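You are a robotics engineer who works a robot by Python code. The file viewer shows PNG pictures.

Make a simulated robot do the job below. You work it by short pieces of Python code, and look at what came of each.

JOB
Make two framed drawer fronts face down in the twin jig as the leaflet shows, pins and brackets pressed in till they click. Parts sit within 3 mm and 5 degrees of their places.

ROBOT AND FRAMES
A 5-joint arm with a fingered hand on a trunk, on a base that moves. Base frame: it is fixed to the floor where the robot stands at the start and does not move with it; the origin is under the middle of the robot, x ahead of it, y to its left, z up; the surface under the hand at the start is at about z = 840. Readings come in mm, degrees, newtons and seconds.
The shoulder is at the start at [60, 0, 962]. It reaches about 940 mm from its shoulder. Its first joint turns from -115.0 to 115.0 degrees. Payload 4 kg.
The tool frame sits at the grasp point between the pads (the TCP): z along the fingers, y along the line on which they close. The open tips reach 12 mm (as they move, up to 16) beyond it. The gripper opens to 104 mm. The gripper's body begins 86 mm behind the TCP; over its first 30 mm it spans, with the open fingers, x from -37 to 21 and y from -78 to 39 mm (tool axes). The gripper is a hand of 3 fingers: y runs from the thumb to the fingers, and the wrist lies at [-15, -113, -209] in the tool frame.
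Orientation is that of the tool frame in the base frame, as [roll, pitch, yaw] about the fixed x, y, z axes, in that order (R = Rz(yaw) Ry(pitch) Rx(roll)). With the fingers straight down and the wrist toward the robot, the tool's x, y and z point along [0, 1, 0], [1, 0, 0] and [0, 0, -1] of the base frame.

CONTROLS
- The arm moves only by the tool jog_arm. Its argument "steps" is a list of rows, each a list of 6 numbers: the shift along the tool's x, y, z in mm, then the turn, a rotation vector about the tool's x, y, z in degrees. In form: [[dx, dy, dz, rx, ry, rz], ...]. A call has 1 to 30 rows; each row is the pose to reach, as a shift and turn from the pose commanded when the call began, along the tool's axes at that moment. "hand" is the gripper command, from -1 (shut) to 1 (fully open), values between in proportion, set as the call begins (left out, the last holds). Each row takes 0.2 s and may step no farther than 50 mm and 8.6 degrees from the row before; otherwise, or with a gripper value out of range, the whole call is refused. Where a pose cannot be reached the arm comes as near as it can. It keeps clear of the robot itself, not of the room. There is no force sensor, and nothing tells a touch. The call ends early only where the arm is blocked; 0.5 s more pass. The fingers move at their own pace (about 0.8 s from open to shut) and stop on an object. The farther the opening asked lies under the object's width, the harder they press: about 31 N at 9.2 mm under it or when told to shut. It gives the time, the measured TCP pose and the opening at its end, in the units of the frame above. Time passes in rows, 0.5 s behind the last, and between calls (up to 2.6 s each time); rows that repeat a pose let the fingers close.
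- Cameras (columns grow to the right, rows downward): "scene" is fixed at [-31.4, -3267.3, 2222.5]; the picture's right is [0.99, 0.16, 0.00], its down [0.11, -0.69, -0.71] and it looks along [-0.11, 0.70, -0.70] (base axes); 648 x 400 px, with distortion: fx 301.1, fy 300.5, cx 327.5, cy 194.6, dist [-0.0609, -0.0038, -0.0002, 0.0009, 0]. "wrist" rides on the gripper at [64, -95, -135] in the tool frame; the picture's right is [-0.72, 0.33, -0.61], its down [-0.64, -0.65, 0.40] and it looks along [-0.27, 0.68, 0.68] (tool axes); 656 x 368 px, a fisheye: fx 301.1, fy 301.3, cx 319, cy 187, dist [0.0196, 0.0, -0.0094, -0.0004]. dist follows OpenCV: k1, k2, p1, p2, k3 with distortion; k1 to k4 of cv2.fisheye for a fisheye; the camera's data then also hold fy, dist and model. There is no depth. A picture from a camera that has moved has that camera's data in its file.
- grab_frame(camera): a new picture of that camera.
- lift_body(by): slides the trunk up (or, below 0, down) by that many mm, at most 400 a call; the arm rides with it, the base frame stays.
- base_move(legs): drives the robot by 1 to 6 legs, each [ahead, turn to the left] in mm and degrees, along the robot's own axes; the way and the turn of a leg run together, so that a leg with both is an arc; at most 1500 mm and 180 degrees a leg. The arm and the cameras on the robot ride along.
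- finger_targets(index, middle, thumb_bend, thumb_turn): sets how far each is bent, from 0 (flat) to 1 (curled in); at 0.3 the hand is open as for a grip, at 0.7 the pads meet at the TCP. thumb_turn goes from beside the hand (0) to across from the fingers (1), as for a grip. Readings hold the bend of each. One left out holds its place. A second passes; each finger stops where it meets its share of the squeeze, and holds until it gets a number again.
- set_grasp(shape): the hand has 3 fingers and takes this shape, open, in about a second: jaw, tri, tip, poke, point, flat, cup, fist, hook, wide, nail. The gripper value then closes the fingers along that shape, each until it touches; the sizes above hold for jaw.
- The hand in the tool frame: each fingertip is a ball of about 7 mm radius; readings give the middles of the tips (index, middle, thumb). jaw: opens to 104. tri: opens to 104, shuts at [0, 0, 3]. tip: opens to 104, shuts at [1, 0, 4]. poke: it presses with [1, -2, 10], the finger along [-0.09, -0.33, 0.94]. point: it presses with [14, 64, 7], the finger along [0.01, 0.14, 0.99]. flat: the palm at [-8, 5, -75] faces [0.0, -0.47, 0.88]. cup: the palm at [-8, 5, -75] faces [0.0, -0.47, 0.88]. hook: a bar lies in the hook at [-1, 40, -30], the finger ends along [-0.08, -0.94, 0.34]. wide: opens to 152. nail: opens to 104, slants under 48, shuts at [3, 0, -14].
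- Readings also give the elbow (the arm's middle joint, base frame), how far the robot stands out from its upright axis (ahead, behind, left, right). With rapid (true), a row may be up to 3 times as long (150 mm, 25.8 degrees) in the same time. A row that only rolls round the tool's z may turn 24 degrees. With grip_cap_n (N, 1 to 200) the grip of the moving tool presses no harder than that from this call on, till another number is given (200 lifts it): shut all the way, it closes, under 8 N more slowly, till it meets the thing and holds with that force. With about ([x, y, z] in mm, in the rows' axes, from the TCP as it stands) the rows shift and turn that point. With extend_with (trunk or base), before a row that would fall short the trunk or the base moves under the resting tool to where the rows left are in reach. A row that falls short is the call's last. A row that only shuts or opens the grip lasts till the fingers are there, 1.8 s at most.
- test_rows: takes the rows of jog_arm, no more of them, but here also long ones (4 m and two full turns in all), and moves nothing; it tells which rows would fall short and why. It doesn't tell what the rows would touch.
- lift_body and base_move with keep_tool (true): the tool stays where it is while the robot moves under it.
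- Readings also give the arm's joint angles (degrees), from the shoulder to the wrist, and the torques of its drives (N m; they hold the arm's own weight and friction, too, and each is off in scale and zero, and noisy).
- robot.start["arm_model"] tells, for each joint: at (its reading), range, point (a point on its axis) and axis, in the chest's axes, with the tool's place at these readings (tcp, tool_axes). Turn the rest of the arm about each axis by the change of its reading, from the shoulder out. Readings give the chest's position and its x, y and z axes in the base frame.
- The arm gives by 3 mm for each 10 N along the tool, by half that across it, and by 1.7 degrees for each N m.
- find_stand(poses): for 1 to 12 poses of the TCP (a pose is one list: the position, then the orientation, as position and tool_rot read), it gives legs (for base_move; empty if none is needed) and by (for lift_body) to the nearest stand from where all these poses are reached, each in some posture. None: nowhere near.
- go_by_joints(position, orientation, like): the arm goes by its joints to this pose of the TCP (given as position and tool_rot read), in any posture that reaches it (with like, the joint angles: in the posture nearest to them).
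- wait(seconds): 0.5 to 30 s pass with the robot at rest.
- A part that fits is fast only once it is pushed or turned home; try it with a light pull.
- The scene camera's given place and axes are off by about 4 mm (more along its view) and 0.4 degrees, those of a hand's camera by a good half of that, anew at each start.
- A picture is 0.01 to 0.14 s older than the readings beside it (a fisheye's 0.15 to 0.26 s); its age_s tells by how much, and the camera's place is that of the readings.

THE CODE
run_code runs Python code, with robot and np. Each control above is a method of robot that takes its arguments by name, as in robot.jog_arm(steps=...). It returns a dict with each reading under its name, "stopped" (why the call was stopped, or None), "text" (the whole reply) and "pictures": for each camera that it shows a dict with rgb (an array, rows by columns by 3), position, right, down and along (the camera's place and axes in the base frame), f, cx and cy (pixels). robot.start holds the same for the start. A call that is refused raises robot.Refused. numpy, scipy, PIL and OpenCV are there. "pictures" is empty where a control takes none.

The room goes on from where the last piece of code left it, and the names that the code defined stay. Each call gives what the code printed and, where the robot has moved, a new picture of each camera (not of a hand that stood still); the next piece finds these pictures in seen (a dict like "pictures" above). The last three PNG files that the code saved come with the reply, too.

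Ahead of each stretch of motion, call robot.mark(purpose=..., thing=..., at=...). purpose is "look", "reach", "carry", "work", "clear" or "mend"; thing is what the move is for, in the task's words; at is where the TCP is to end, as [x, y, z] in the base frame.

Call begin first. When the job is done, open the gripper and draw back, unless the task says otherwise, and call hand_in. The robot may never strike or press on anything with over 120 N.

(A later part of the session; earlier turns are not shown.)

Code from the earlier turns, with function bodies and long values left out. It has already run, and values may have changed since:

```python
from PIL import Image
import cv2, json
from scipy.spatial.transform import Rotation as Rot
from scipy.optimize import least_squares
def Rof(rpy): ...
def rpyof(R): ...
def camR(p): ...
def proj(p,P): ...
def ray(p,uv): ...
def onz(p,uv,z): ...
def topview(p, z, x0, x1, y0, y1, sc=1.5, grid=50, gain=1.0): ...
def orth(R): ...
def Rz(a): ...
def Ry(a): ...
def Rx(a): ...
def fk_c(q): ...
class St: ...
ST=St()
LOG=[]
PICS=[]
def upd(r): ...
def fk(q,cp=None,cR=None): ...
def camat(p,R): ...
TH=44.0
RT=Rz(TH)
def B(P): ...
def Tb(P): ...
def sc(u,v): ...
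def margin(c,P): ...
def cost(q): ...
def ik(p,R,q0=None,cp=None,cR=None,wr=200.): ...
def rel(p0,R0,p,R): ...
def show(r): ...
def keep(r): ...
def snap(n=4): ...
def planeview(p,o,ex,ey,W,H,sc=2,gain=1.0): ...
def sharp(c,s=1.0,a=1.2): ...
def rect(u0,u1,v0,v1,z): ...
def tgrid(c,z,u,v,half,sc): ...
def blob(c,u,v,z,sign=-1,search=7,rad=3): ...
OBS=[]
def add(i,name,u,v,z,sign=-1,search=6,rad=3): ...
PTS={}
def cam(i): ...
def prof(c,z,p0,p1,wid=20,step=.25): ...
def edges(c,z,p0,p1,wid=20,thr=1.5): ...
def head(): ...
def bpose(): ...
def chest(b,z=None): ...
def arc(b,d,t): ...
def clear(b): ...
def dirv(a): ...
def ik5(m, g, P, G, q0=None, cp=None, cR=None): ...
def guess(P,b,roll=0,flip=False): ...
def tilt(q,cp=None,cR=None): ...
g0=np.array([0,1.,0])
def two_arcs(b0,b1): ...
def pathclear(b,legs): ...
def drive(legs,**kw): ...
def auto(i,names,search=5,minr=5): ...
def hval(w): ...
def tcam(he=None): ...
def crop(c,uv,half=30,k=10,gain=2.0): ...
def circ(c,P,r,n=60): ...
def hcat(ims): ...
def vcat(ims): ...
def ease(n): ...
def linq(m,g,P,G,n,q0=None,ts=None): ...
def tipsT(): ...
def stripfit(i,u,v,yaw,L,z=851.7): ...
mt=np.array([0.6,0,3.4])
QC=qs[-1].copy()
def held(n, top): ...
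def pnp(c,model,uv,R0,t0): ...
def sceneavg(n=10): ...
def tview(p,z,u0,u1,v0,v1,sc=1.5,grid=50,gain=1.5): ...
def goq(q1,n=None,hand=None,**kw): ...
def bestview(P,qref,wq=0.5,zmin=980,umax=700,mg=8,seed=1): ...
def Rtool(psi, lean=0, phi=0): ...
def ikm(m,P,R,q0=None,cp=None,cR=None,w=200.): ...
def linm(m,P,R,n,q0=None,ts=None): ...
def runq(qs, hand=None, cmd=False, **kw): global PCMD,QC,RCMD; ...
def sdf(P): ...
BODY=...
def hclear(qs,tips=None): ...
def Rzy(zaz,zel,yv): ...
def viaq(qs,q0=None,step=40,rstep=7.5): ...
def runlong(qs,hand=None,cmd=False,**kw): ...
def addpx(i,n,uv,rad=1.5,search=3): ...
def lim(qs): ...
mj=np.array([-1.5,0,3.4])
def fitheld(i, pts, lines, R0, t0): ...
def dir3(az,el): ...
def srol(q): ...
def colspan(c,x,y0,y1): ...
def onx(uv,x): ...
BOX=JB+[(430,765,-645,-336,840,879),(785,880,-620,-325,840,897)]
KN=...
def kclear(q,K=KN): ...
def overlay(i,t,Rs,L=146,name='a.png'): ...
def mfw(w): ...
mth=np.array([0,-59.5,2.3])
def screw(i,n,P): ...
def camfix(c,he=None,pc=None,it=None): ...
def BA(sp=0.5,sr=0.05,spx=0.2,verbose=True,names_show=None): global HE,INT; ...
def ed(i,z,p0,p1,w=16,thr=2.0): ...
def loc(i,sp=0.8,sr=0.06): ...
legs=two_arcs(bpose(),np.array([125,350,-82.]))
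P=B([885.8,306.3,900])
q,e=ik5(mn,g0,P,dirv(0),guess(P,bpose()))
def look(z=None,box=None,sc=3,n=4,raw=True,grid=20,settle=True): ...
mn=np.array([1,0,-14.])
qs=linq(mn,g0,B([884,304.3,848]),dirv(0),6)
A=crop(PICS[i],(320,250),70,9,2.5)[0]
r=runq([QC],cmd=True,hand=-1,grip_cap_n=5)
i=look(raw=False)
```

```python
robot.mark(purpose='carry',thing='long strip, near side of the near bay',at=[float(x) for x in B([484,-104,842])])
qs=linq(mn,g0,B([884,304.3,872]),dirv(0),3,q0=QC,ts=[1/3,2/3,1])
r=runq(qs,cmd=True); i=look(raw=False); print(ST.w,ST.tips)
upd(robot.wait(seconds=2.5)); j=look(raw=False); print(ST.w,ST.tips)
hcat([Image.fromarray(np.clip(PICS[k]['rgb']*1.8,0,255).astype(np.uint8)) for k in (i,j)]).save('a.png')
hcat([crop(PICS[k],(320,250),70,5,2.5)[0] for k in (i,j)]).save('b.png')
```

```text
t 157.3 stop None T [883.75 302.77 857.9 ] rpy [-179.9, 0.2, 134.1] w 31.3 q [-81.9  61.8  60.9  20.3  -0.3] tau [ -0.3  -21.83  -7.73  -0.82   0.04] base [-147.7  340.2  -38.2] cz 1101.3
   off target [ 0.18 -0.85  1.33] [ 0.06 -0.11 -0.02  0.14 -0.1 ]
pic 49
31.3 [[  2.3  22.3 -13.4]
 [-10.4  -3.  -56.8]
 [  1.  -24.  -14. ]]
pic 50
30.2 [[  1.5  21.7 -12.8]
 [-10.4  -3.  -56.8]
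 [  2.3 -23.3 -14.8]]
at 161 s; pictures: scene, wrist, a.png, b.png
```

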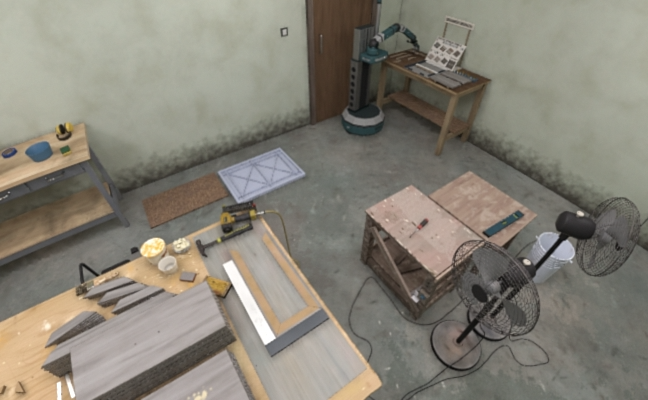

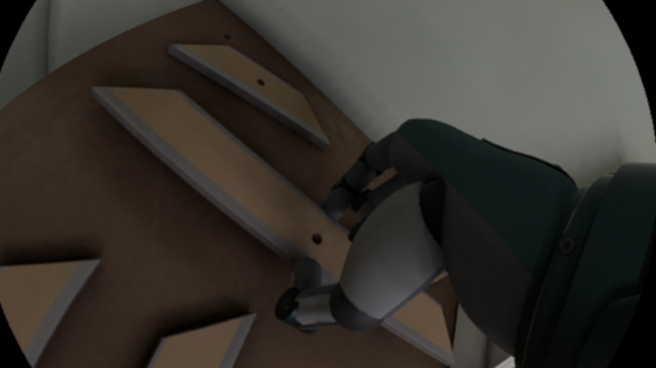

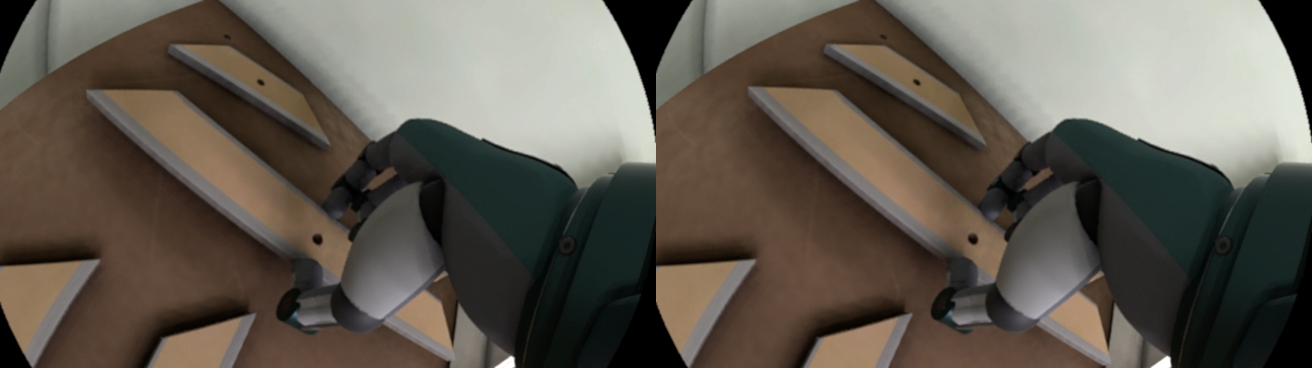

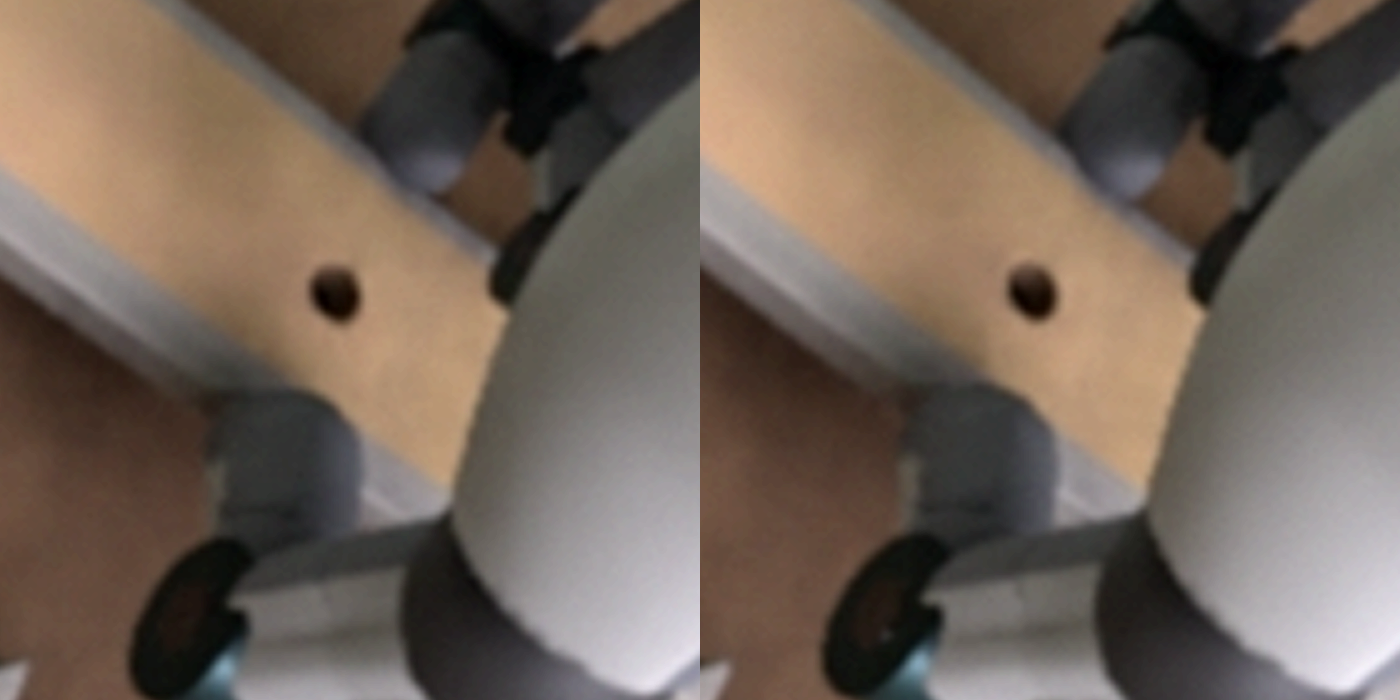

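```python
LH=147.5
def autofit(i,t0,R0,L=LH,iters=3,show=True,fixz=None,samples=None):
    # fit the strip from the tan/grey borders, the mitre edges and the hole
    from scipy.ndimage import map_coordinates,gaussian_filter1d as gf
    c=cam(i); rgb=c['rgb'].astype(float); tan=(rgb[...,0]-rgb[...,2])/(rgb.sum(2)+10); lum=rgb.mean(2); t,Rs=t0.copy(),R0.copy()
    for it in range(iters):
        W=[6,3,2][min(it,2)]; obs=[]
        S=[(np.array([11.8,y,0]),np.array([1.,0,0]),tan) for y in np.linspace(-L+14,L-14,25)]+[(np.array([-16.,y,0]),np.array([-1.,0,0]),tan) for y in np.linspace(-L+40,L-40,21)]
        for m,n,img in S:
            if hmask(c,t+Rs@m): continue
            s=np.arange(-W-2,W+2.01,.2); uv=proj(c,t+(m+s[:,None]*n)@Rs.T); g=map_coordinates(img,[uv[:,1],uv[:,0]],order=3,mode='nearest'); d=-gf(g,3,order=1)[10:-10]; k=d.argmax()
            if 0<k<len(d)-1 and g[max(k-2,0)]-g[min(k+22,len(g)-1)]>.05: obs.append((m,n,uv[k+10]))
        hole=None
        if not hmask(c,t):
            uv=proj(c,t); g=-lum.astype(np.float32); rad=3*301/np.linalg.norm(t-c['position']); d=cv2.GaussianBlur(g,(0,0),rad*.55)-cv2.GaussianBlur(g,(0,0),rad*1.1)
            I,J=np.mgrid[:368,:656]; d0=np.where(np.hypot(J-uv[0],I-uv[1])<rad*W/2,d,-1e9); a,b=np.unravel_index(d0.argmax(),d.shape); w=np.maximum(d-.5*d[a,b],0)*(np.hypot(I-a,J-b)<rad*1.4)
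            if d[a,b]>4: hole=np.array([(w*J).sum(),(w*I).sum()])/w.sum()
        def f(x):
            R=Rot.from_rotvec(x[3:]).as_matrix()@Rs; tt=t+x[:3]; r=[]
            for m,n,uv in obs:
                N=np.cross(tt+R@m-c['position'],R[:,1]); r.append(ray(c,uv)[0]@N/np.linalg.norm(N)*301/.3)
            if hole is not None: r+=list((proj(c,tt)-hole)/.25)
            r+=list((tt-t0)/5)+list(Rot.from_matrix(R@R0.T).as_rotvec()/np.radians(6))
            if fixz is not None: r+=[(tt[2]-fixz)/.1,R[2,0]/.001,R[2,1]/.001]
            return np.array(r)
        r=least_squares(f,np.zeros(6),loss='soft_l1',x_scale=[1,1,1,.01,.01,.01]); t=t+r.x[:3]; Rs=Rot.from_rotvec(r.x[3:]).as_matrix()@Rs
    o=Tb(Rs[:,0]); print('fit',Tb(t),'normal %.1f roll %.1f pitch %.1f'%(np.degrees(np.arctan2(o[1],o[0])),np.degrees(np.arcsin(Rs[2,0])),np.degrees(np.arcsin(Rs[2,1]))),'n',len(obs),'hole',hole is not None,'rms %.2f'%(np.sqrt(np.mean(r.fun[:len(obs)]**2))*.3))
    if show: overlay(i,t,Rs,L)
    return t,Rs
HM=np.zeros((368,656),np.uint8); cv2.fillPoly(HM,[np.array([(270,300),(290,268),(325,268),(345,240),(345,215),(325,210),(345,175),(400,118),(440,118),(560,150),(656,160),(656,368),(500,368),(440,280),(380,335),(320,345)],np.int32)],1)
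def hmask(c,P):
    uv=proj(c,P)
    if not(3<uv[0]<652 and 3<uv[1]<364) or np.hypot(uv[0]-319,uv[1]-187)>325: return True
    return HM[int(uv[1]),int(uv[0])]>0
t,Rs=autofit(46,B([883.9,304.2,849.8]),Rz(TH+180),fixz=849.8,show=False)
for k in (48,49,50): t,Rs=autofit(k,B([884,304.2,849.8 if k==48 else 872]),Rz(TH+180))
print(tipsT())
```

```text
fit [883.97 304.18 849.68] normal -180.0 roll 0.1 pitch 0.0 n 31 hole True rms 0.51
fit [884.59 303.3  849.2 ] normal 179.9 roll 0.5 pitch 0.4 n 32 hole True rms 0.28
fit [880.65 304.51 872.2 ] normal -179.7 roll -4.2 pitch 3.9 n 33 hole True rms 0.25
fit [881.21 304.43 871.35] normal 178.5 roll -3.4 pitch 4.6 n 34 hole True rms 0.32
[[905.64 303.92 870.61]
 [881.03 292.15 914.7 ]
 [860.65 304.72 872.7 ]]
at 161 s; pictures: a.png
```

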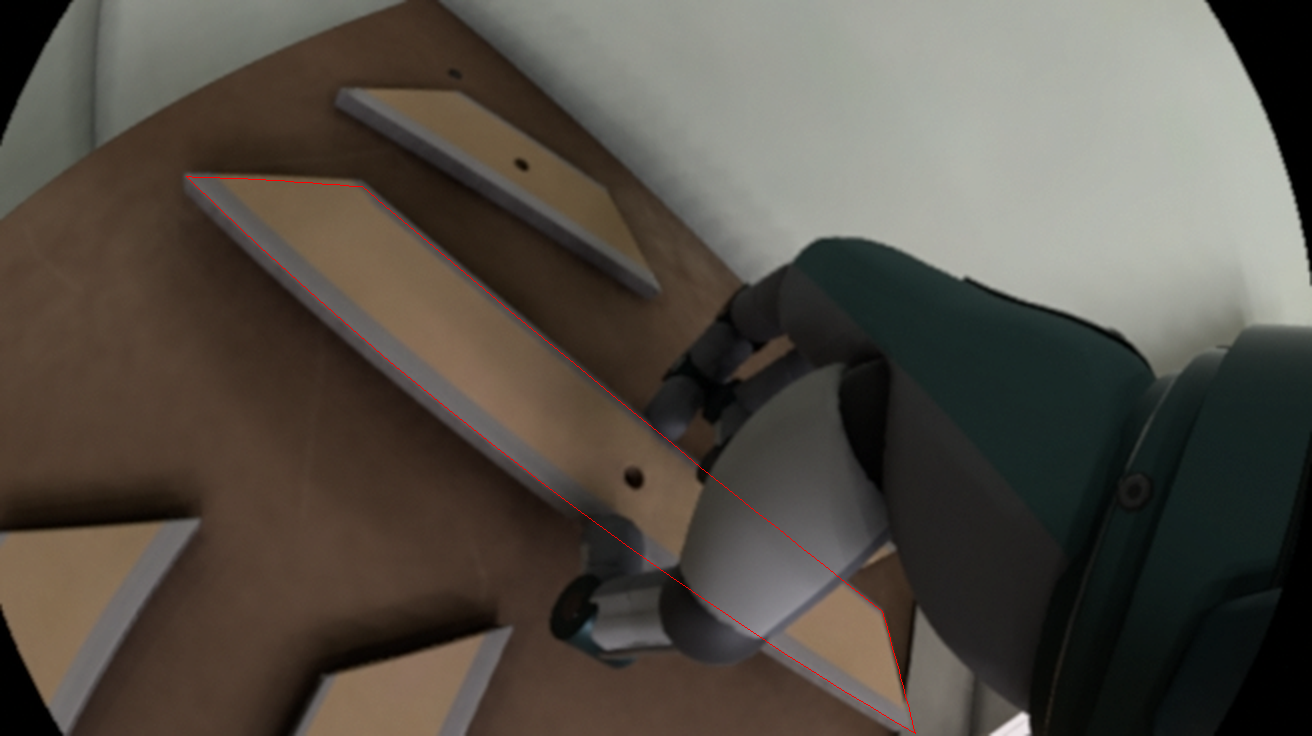

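```python
p,R=fk(ST.q); HP,HR=R.T@(t-p),R.T@Rs
q1=linq(mn,g0,B([870,304,893]),dirv(0),2,ts=[.4,1]); q2=linq(mn,g0,B([545,304,900]),dirv(0),10,q0=q1[-1],ts=np.cumsum([.6,1,1.2,1.2,1.2,1.2,1.2,1.2,.9,.4])/10.1)
r=runq(q1+q2,hand=-1,grip_cap_n=3.5)
legs=two_arcs(bpose(),np.array([95,-62,-86.])); print(legs)
r=drive(legs); print(ST.w)
i=look(settle=False,raw=False); p,R=fk(ST.q); t,Rs=autofit(i,p+R@HP,R@HR); print(tipsT())
```

```text
t 163.6 stop None T [545.05 304.   886.8 ] rpy [179.9, 0.3, 133.9] w 30.7 q [-82.   17.3 142.2 -16.6  -0.3] tau [-0.91 -9.22 -4.89 -0.85  0.09] base [-147.7  340.2  -38.2] cz 1101.3
   off target [-0.08  1.43  0.11] [-0.2   0.03  0.02 -0.13  0.11]
[[207.71613364297878, -22.748435224528407], [207.71613364297878, 18.87669822144523]]
t 167.1 stop None T [ 510.66 -136.7   887.  ] rpy [179.9, -0.1, 130.2] w 30.7 q [-81.9  17.4 142.3 -16.9   0.1] tau [-0.59 -9.55 -4.54 -0.89  0.07] base [118.5  19.9 -41.4] cz 1101.8
planned [ 95. -62. -86.] got [ 96.49 -66.21 -85.64] clear 19.7611290012008
30.7
pic 51
fit [ 507.56 -134.45  899.67] normal 175.5 roll -3.4 pitch 9.8 n 34 hole True rms 0.20
[[ 532.16 -137.52  898.83]
 [ 505.62 -147.22  939.23]
 [ 486.92 -135.01  900.68]]
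at 167 s; pictures: scene, wrist, a.png
```

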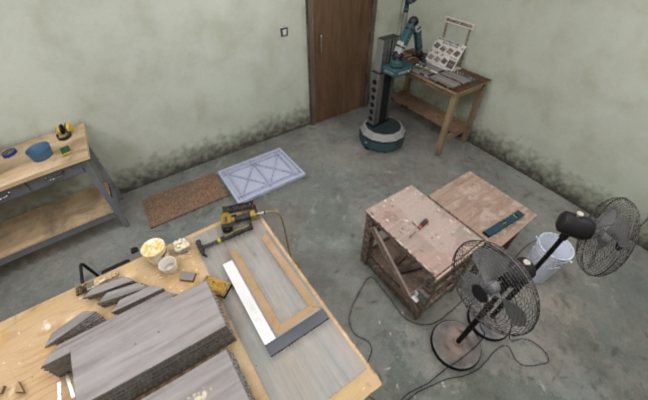

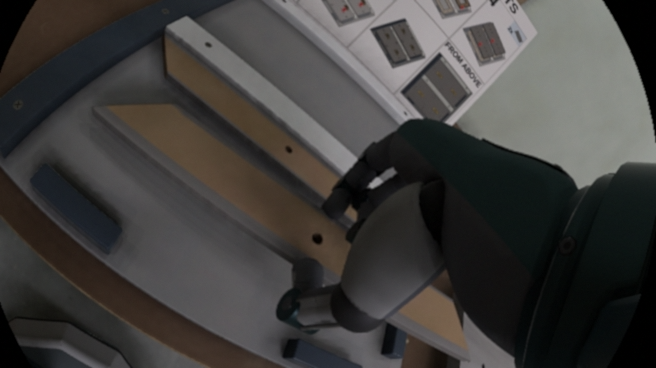

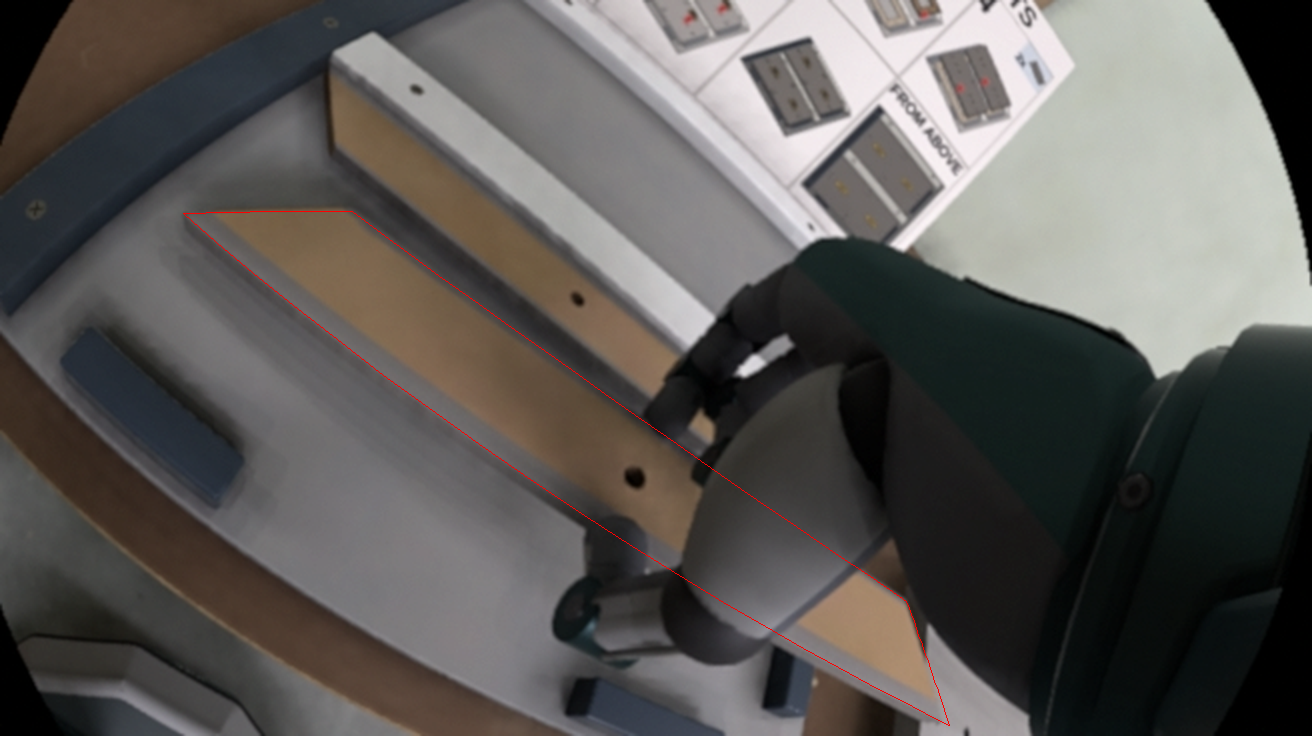

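```python
p,R=fk(ST.q); HP,HR=R.T@(t-p),R.T@Rs; print(HP)
def linh(P,az,n,q0=None,ts=None,g=g0): return linq(HP,g,B(P),dirv(az),n,q0,ts)
q1=linh([490,-107,897],1.2,2,ts=[.6,1]); q2=linh([488,-107,855.5],1.2,6,q0=q1[-1]); print(q2[-1])
r=runq(q1+q2); print(tipsT())
i=look(raw=False); t,Rs=autofit(i,B([488,-107,856]),Rz(TH+180)); print(ST.w)
tview(cam(i),855.7,430,680,-300,90,3.4,grid=20).save('b.png')
```

```text
[  2.92  -3.05 -13.71]
[-85.87  24.99 144.78 -26.79  -1.2 ]
t 168.9 stop None T [ 490.95 -109.32  842.5 ] rpy [179.9, 0.5, 135.0] w 31.4 q [-85.9  24.8 144.7 -26.4  -1. ] tau [-0.88 -8.8  -2.78 -0.49  0.05] base [118.5  19.9 -41.4] cz 1101.9
   off target [-0.1   0.46  1.12] [-0.03 -0.19 -0.08  0.39  0.2 ]
[[ 514.19 -107.1   855.79]
 [ 487.27 -118.98  896.35]
 [ 467.12 -108.75  859.07]]
pic 52
fit [ 489.65 -106.87  857.12] normal -178.3 roll 1.0 pitch -0.3 n 32 hole True rms 0.33
31.4
at 169 s; pictures: scene, wrist, a.png, b.png
```

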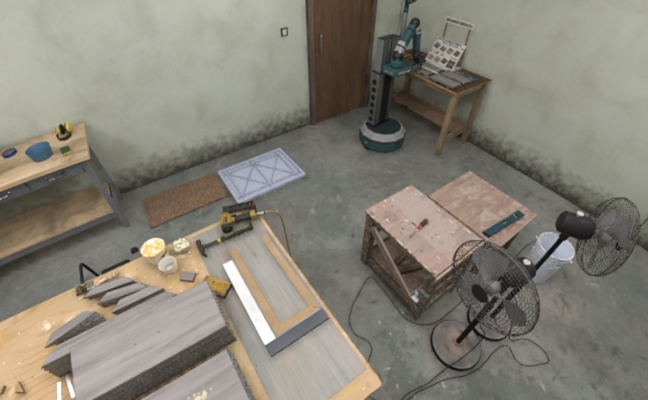

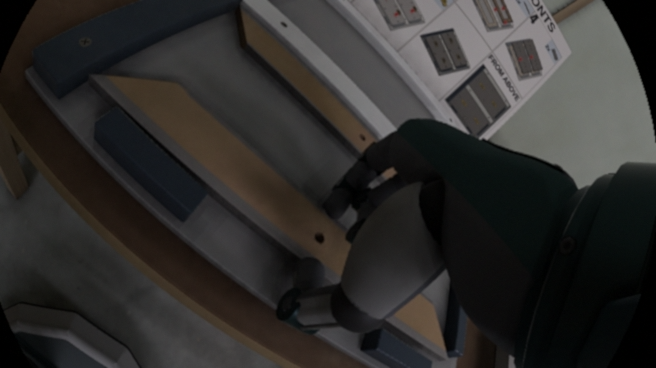

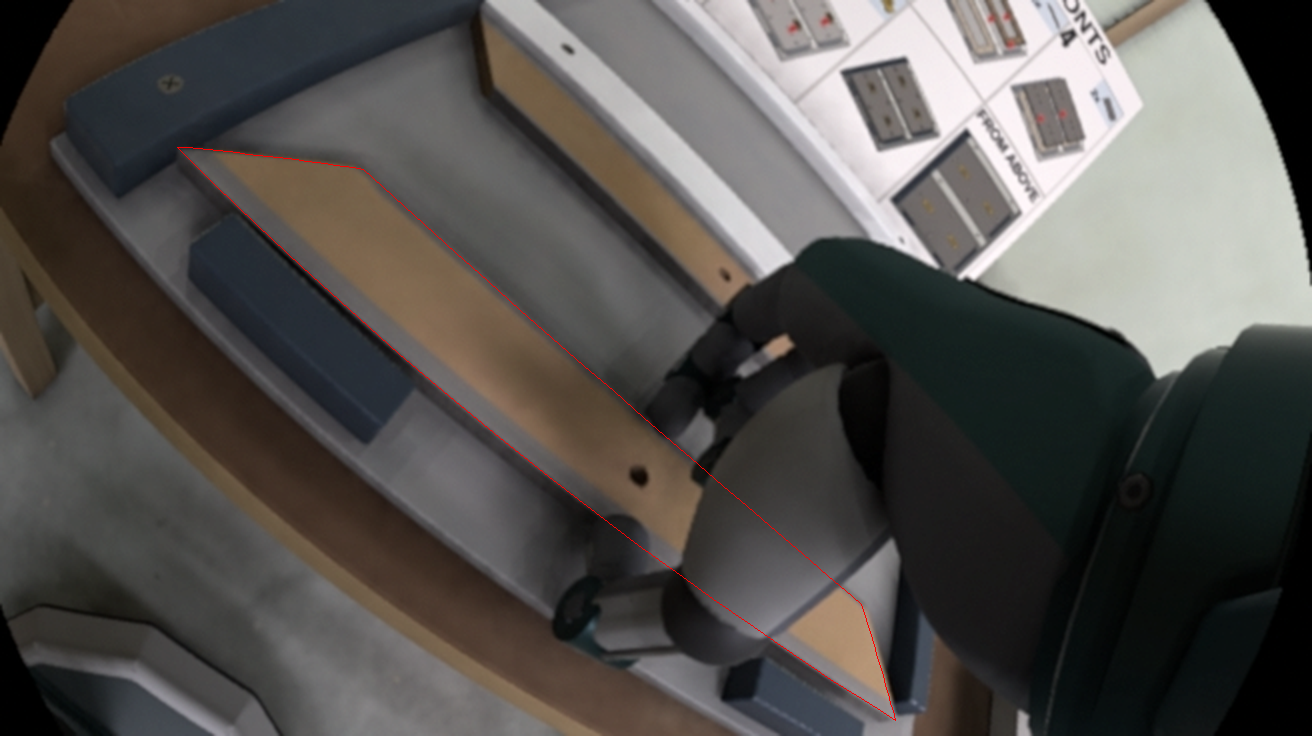

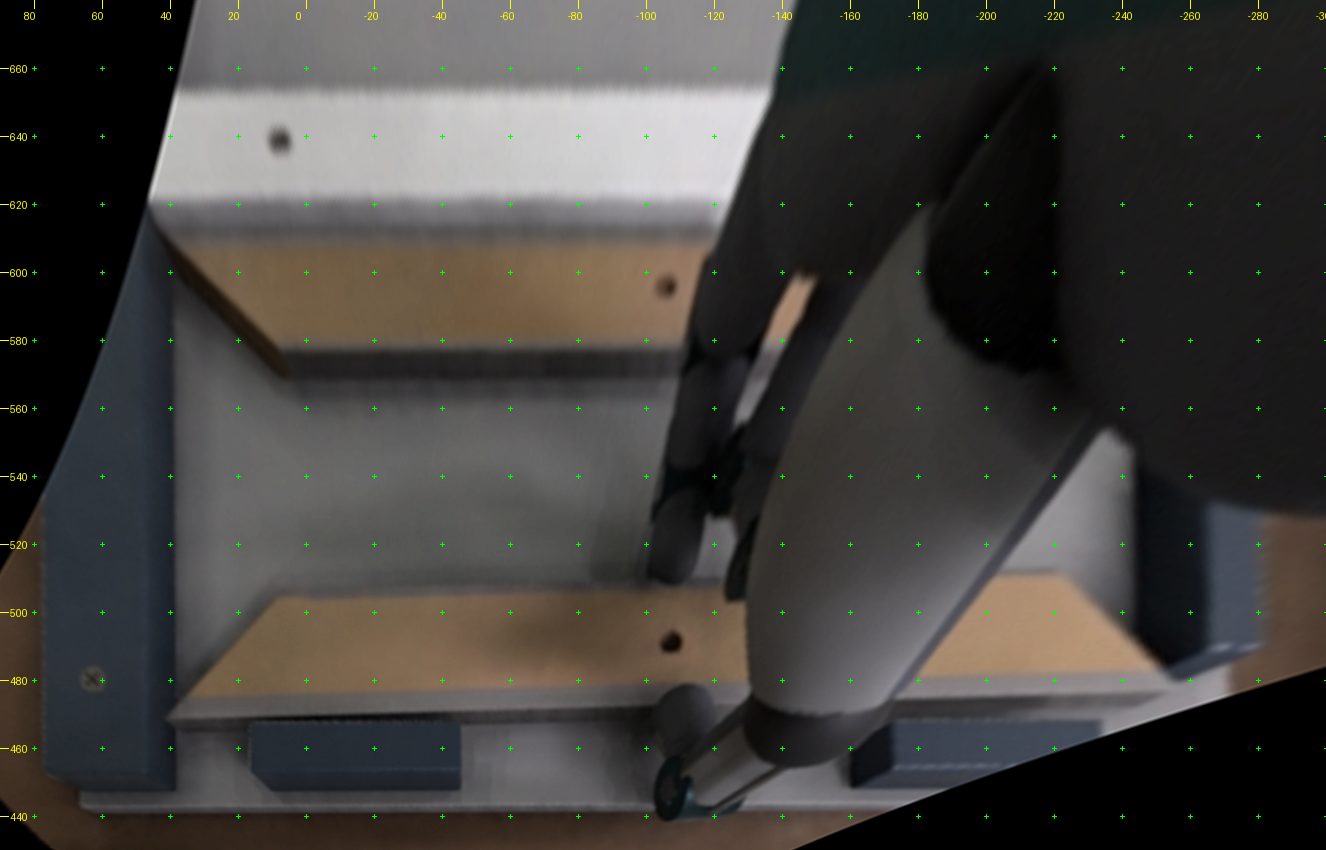

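```python
import inspect
names=['B','Tb','dirv','dir3','Rtool','Rzy','upd','show','fk','ik','ikm','ik5','guess','tilt','chest','linq','linm','linh','viaq','goq','runq','runlong','hval','tipsT','bpose','two_arcs','pathclear','drive','clear','hclear','kclear','snap','look','cam','tview','crop','proj','ray','onz','blob','edges','ed','stripfit','autofit','fitheld','overlay','auto','screw','loc','add','BA','bestview','rect','margin','tcam','sceneavg','mfw']
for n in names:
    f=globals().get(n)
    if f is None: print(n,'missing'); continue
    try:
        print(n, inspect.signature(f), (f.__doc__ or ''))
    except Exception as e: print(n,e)
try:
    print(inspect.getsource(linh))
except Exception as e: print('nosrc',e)
show()
print(HP,HR)
print(BOX)
```

```text
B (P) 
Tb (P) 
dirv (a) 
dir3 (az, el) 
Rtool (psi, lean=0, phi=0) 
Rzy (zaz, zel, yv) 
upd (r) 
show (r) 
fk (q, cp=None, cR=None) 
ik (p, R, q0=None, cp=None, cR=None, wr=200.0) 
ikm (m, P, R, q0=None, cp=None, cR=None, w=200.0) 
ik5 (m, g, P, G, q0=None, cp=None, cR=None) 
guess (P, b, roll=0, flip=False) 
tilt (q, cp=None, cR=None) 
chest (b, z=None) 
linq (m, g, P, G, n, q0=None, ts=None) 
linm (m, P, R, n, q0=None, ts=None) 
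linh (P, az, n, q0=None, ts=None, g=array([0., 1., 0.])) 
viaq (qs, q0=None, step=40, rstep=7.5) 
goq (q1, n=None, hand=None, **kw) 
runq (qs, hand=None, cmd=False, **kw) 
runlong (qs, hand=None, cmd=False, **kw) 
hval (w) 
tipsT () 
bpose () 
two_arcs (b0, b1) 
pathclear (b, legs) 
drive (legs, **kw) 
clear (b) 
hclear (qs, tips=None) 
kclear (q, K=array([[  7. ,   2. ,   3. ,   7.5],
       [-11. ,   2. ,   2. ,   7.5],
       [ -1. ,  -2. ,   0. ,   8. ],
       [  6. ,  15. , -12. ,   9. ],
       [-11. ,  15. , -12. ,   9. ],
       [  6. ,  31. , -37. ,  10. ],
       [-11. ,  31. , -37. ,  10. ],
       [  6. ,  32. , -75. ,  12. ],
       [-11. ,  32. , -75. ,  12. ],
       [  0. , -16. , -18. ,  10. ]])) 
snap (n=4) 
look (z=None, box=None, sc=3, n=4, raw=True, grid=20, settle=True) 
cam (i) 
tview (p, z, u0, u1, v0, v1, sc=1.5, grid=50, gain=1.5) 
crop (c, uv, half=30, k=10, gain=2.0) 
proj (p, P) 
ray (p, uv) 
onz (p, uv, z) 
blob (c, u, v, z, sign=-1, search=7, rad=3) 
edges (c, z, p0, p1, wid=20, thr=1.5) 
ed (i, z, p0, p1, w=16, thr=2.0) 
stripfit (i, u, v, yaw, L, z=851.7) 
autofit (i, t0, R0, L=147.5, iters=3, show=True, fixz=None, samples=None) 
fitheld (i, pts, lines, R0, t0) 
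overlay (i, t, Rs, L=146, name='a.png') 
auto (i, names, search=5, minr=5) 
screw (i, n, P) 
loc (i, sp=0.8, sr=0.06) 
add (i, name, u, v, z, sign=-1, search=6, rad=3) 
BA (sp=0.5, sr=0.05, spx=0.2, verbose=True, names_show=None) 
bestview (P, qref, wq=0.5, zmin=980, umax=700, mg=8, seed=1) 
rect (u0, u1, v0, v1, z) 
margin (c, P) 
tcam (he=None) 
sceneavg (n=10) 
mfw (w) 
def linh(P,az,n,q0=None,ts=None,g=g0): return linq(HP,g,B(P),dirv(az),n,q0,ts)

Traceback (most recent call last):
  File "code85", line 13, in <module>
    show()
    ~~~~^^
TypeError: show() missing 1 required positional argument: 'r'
at 169 s; pictures: none, as the robot has not moved
```

```python
print(g0,mt,mj,mn,mth,BODY,KN)
i=look(856,(430,830,-300,100),sc=2,settle=False); print(i)
```

```text
[0. 1. 0.] [0.6 0.  3.4] [-1.5  0.   3.4] [  1.   0. -14.] [  0.  -59.5   2.3] [[  64.  -95. -135.   28.]
 [  -8.  -20. -105.   35.]
 [  -8.   20.  -85.   28.]
 [  -8.  -55. -110.   32.]
 [ -15.  -75. -160.   42.]
 [ -15. -113. -209.   45.]
 [   0.  -40.  -60.   20.]
 [  -2.   42.  -50.   20.]] [[  7.    2.    3.    7.5]
 [-11.    2.    2.    7.5]
 [ -1.   -2.    0.    8. ]
 [  6.   15.  -12.    9. ]
 [-11.   15.  -12.    9. ]
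 [  6.   31.  -37.   10. ]
 [-11.   31.  -37.   10. ]
 [  6.   32.  -75.   12. ]
 [-11.   32.  -75.   12. ]
 [  0.  -16.  -18.   10. ]]
pic 53
53
at 169 s; pictures: a.png, b.png
```

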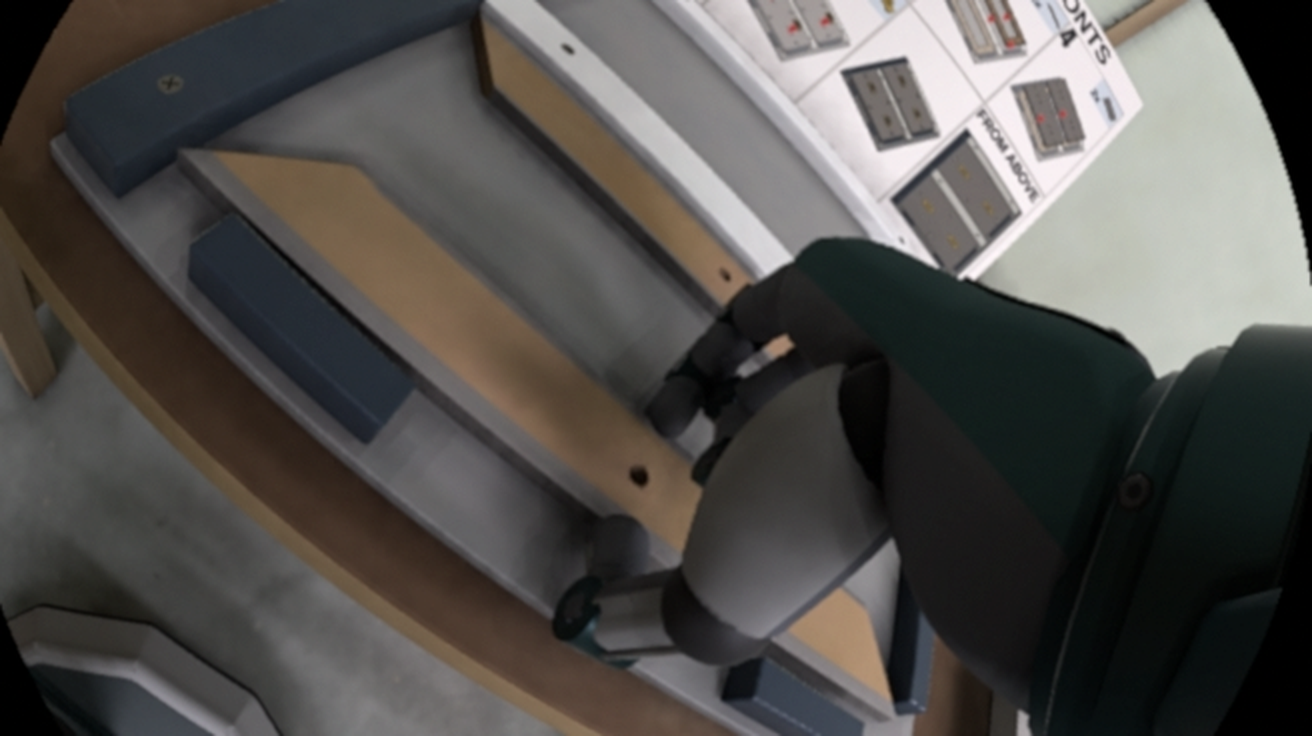

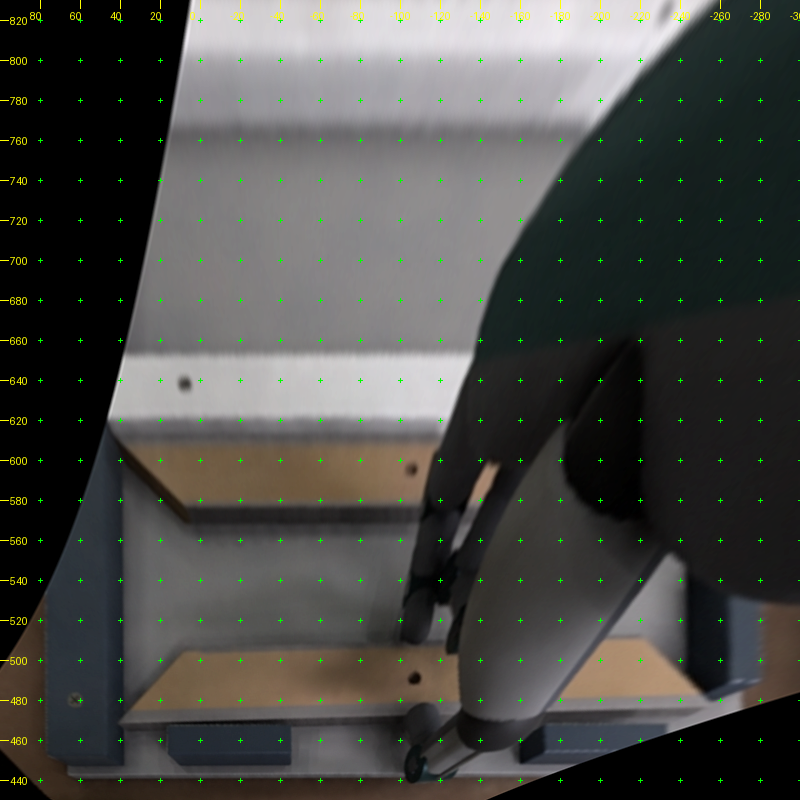

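```python
p,R=fk(ST.q); print('hole now',Tb(p+R@HP),'cmd',Tb(PCMD+RCMD@HP), 'mn',Tb(p+R@mn),Tb(PCMD+RCMD@mn))
z=(p+R@HP)[2]
tgt=[482.0,-105.3,z+0.3]
qs=linh(tgt,0.3,3)
print(qs[-1],tilt(qs[-1]))
robot.mark(purpose='carry',thing='long strip, near side of the near bay',at=[float(x) for x in fk(qs[-1])[0]])
r=runq(qs)
i=look(856,(430,660,-290,90),sc=3)
auto(i,['mL','sc1','sc2']); screw(i,'sc1',PTS['sc1'])
t,Rs=autofit(i,B([482,-105,856.5]),Rz(TH+180),147.5)
```

```text
hole now [ 488.05 -106.55  856.5 ] cmd [ 488.  -107.   855.5] mn [ 491.13 -108.41  856.8 ] [ 491.09 -108.86  855.81]
[-86.01  24.4  145.86 -27.26   0.1 ] 0.06129561550039567
t 170.4 stop None T [ 486.06 -109.05  844.4 ] rpy [179.8, 0.1, 134.6] w 31.8 q [-86.   24.4 145.9 -27.5  -0.2] tau [-1.37 -9.67 -2.03 -0.46  0.07] base [118.5  19.9 -41.4] cz 1101.8
   off target [ 0.67 -0.36  0.17] [ 0.01  0.    0.04 -0.24 -0.3 ]
pic 54
mL [ 1.03 -0.18] 27.6 | sc1 weak 0.7366886
sc2 weak None

54 sc1 [ 0.65 -0.46] 7.2 | fit [ 482.65 -105.74  858.05] normal 179.3 roll -1.5 pitch 1.7 n 32 hole True rms 0.44
at 171 s; pictures: scene, wrist, b.png, a.png
```

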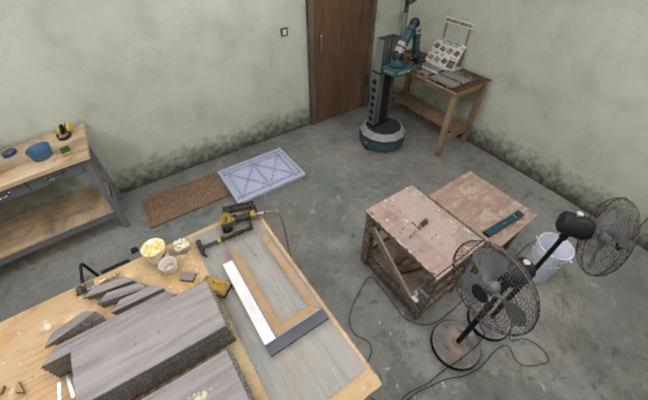

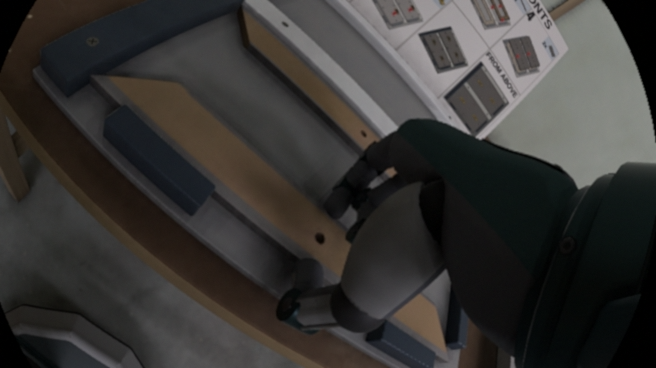

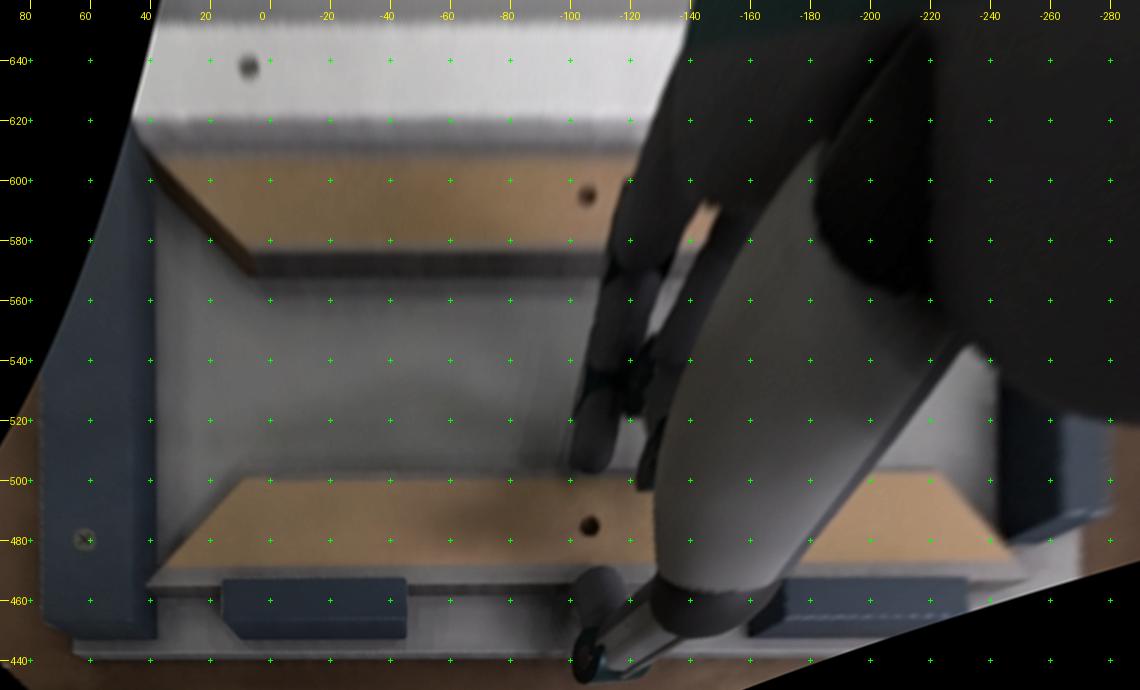

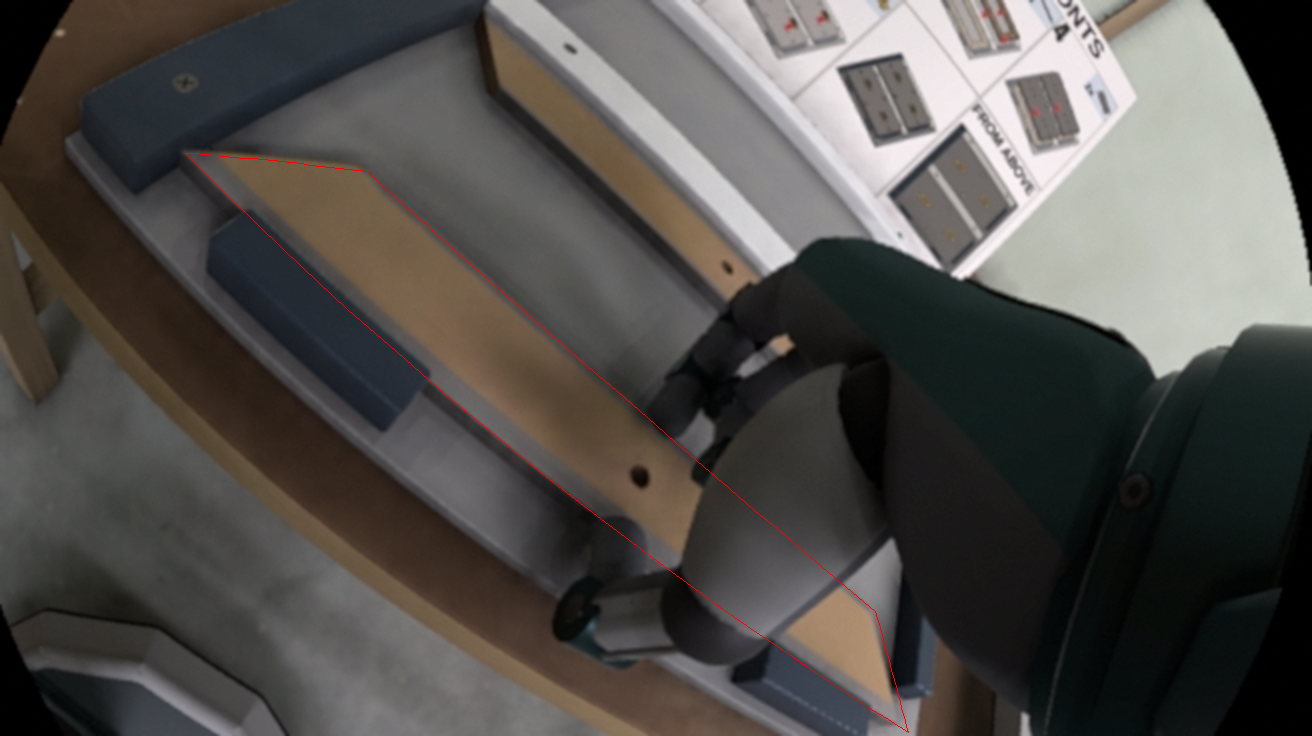

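```python
print(ST.tips,ST.w,tipsT()); print(ST.r['text'])
for l in LOG[-14:]: print(l['clock'],l['gripper_width'],np.round(l['fingertips'],1).tolist(),[k for k in l if 'bend' in k or 'finger' in k][:0])
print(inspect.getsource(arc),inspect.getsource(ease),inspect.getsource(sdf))
```

```text
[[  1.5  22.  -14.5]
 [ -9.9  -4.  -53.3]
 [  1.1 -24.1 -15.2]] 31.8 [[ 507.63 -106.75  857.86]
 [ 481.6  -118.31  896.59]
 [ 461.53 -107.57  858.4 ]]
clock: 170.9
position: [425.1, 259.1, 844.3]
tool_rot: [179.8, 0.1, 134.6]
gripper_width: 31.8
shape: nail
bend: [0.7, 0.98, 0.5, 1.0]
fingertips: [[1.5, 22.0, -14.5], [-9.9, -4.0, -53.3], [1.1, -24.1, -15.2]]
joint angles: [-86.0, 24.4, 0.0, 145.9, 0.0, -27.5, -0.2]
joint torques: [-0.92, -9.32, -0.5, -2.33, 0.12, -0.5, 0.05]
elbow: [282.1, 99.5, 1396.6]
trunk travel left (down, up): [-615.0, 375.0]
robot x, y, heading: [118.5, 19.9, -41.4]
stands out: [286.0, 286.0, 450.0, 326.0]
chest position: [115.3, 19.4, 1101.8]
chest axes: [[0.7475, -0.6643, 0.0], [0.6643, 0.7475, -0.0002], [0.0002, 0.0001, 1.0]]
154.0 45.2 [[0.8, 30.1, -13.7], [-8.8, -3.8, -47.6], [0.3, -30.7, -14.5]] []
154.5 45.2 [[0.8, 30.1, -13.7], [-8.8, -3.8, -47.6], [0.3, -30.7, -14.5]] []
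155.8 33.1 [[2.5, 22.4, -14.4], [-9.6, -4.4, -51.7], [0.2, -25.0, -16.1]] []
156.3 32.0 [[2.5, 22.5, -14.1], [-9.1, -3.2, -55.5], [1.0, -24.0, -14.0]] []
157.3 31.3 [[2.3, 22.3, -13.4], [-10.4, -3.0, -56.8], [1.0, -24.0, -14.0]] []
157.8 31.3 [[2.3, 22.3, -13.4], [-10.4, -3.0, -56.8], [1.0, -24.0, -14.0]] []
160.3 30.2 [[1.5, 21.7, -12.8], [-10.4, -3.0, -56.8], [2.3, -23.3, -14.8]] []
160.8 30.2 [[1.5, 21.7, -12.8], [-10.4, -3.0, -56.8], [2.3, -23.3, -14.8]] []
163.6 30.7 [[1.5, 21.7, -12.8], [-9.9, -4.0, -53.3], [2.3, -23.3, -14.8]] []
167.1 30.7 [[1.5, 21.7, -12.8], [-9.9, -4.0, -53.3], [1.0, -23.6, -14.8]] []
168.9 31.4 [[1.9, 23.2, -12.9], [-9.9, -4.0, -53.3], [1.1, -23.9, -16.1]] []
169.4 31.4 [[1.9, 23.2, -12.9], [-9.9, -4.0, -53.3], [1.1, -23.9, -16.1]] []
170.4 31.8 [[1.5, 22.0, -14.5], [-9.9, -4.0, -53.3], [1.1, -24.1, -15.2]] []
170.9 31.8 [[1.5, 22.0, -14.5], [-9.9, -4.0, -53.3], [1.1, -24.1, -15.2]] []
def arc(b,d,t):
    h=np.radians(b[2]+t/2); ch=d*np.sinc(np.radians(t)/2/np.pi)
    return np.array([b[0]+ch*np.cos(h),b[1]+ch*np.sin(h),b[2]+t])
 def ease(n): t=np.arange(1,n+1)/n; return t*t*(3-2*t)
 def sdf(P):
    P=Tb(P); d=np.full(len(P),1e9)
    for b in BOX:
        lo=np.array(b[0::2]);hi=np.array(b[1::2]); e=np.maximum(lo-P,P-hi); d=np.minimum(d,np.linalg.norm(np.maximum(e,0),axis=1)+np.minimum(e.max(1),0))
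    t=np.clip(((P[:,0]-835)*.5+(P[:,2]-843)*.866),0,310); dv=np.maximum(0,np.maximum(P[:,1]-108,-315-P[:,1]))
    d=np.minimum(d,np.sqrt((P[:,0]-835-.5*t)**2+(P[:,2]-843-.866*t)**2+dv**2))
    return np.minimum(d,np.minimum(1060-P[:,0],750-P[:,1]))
at 171 s; pictures: none, as the robot has not moved
```

```python
mc=np.array([1.,0,-6.])
def phi_of(q,cp=None,cR=None):
    R=fk(q,cp,cR)[1]; return np.degrees(np.arcsin(-R[2,0]))
def gq(P,psi,b=None,z=None,q0=None,m=mc):
    cp,cR=(ST.cp,ST.cR) if b is None else chest(b,z)
    bb=bpose() if b is None else b
    if q0 is None: q0=guess(B(P),bb)
    q,e=ik5(m,g0,B(P),dirv(psi),q0,cp,cR); return q,e,phi_of(q,cp,cR)
for b in ([195,-385,-25],[195,-420,-25],[190,-440,77],[128,-720,77],[120,-760,77]):
    b=np.array(b,float); print(b,'clear',clear(b))
    for nm,P in(('S1',[519.2,246.8,842]),('left',[537.4,8,858]),('S2',[734.7,237.1,842]),('right',[537.4,-220,858])):
        q,e,ph=gq(P,90,b); print('  ',nm,q,round(e,1),round(ph,1))
b0=bpose(); 
for b1 in ([195,-385,-25],[195,-420,-25]):
    legs=two_arcs(b0,np.array(b1,float)); print(legs,pathclear(b0,legs))
```

```text
[ 195. -385.  -25.] clear 34.0
   S1 [-92.74  56.74  76.66   6.04 -28.31] 0.0 18.0
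   left [-81.6   32.98 128.29 -27.39 -43.57] 0.0 29.8
   S2 [-79.02  72.61  47.7   11.64 -47.36] 0.0 33.2
   right [-63.54  22.78 147.   -25.53 -57.1 ] 47.0 29.4
[ 195. -420.  -25.] clear 20.01300553591915
   S1 [-93.71  62.11  65.48  12.19 -27.05] 0.0 17.1
   left [-83.49  35.2  121.85 -21.95 -40.88] 0.0 27.5
   S2 [-80.35  85.97  20.49  26.52 -45.39] 0.0 31.4
   right [-67.18  24.96 147.   -32.69 -55.56] 32.3 32.6
[ 190. -440.   77.] clear 12.378486313772612
   S1 [ 13.33  55.28  80.45   2.09 -33.73] 0.0 21.9
   left [ 25.92  34.49 129.81 -34.98 -51.88] 0.0 37.5
   S2 [ 26.55  72.57  49.51   6.6  -52.88] 0.0 38.5
   right [ 45.33  27.01 147.   -36.98 -65.81] 43.5 38.4
[ 128. -720.   77.] clear 16.328789323948058
   S1 [  9.45  93.15  12.31   9.65 -44.26] 90.7 39.2
   left [ 17.05  65.47  57.36  13.13 -38.83] 0.0 25.8
   S2 [ 19.54  96.04  12.31  -6.41 -71.27] 169.4 67.9
   right [ 27.31  41.1  114.78 -27.99 -54.1 ] 0.0 39.7
[ 120. -760.   77.] clear 28.29507476113747
   S1 [  8.98  93.8   12.31   4.99 -48.26] 119.8 44.1
   left [ 16.18  76.74  34.58  25.1  -37.63] 0.0 24.9
   S2 [ 18.75  95.81  12.31  -7.2  -71.97] 204.0 69.0
   right [ 25.64  44.12 106.17 -20.69 -51.43] 0.0 37.0
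[[177.51633592163716, -3.8731825720684068], [177.51633592163716, 64.50053694384812]] (np.float64(33.99999999999994), array([ 195., -385.,  -25.]))
[[195.93540843338224, -7.021638315890541], [195.93540843338224, 67.64899268767027]] (np.float64(20.013005535919035), array([ 195., -420.,  -25.]))
at 171 s; pictures: none, as the robot has not moved
```

```python
p,R=fk(ST.q); P=Tb(p+R@mc)
q1=gq(P+[0.3,0,14],0.3,q0=ST.q)[0]
qe=np.array([-90,32,112,-8,-25.])
pe,Re=fk(qe); print(Tb(pe),hclear([qe]))
robot.mark(purpose='clear',thing='long strip, near side of the near bay',at=[float(x) for x in pe])
q2=gq(P+[4,0,45],0.5,q0=ST.q)[0]
qs=[ST.q.copy(),ST.q.copy()]+viaq([q1,q2,qe],step=30)
print([Tb(fk(q)[0]).round().tolist() for q in qs])
r=runq(qs,hand=hval(47))
i=look(856,(430,660,-290,90),sc=3,settle=False)
```

```text
[685.33 -82.5  908.86] [(56, 10)]
[[486.0, -108.0, 843.0], [486.0, -108.0, 843.0], [486.0, -108.0, 857.0], [490.0, -108.0, 886.0], [507.0, -107.0, 894.0], [534.0, -105.0, 903.0], [561.0, -102.0, 910.0], [589.0, -99.0, 916.0], [617.0, -95.0, 919.0], [645.0, -90.0, 918.0], [672.0, -85.0, 913.0], [685.0, -83.0, 909.0]]
t 174.4 stop None T [683.63 -82.98 907.7 ] rpy [176.0, 17.0, 157.0] w 45.5 q [-90.   32.1 111.9  -7.7 -24.9] tau [ -0.55 -14.85  -5.91  -0.95   0.04] base [118.5  19.9 -41.4] cz 1101.8
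   off target [-0.62  0.09 -1.03] [ 0.   0.1 -0.1  0.3  0.1]
pic 55
at 174 s; pictures: scene, wrist, a.png, b.png
```

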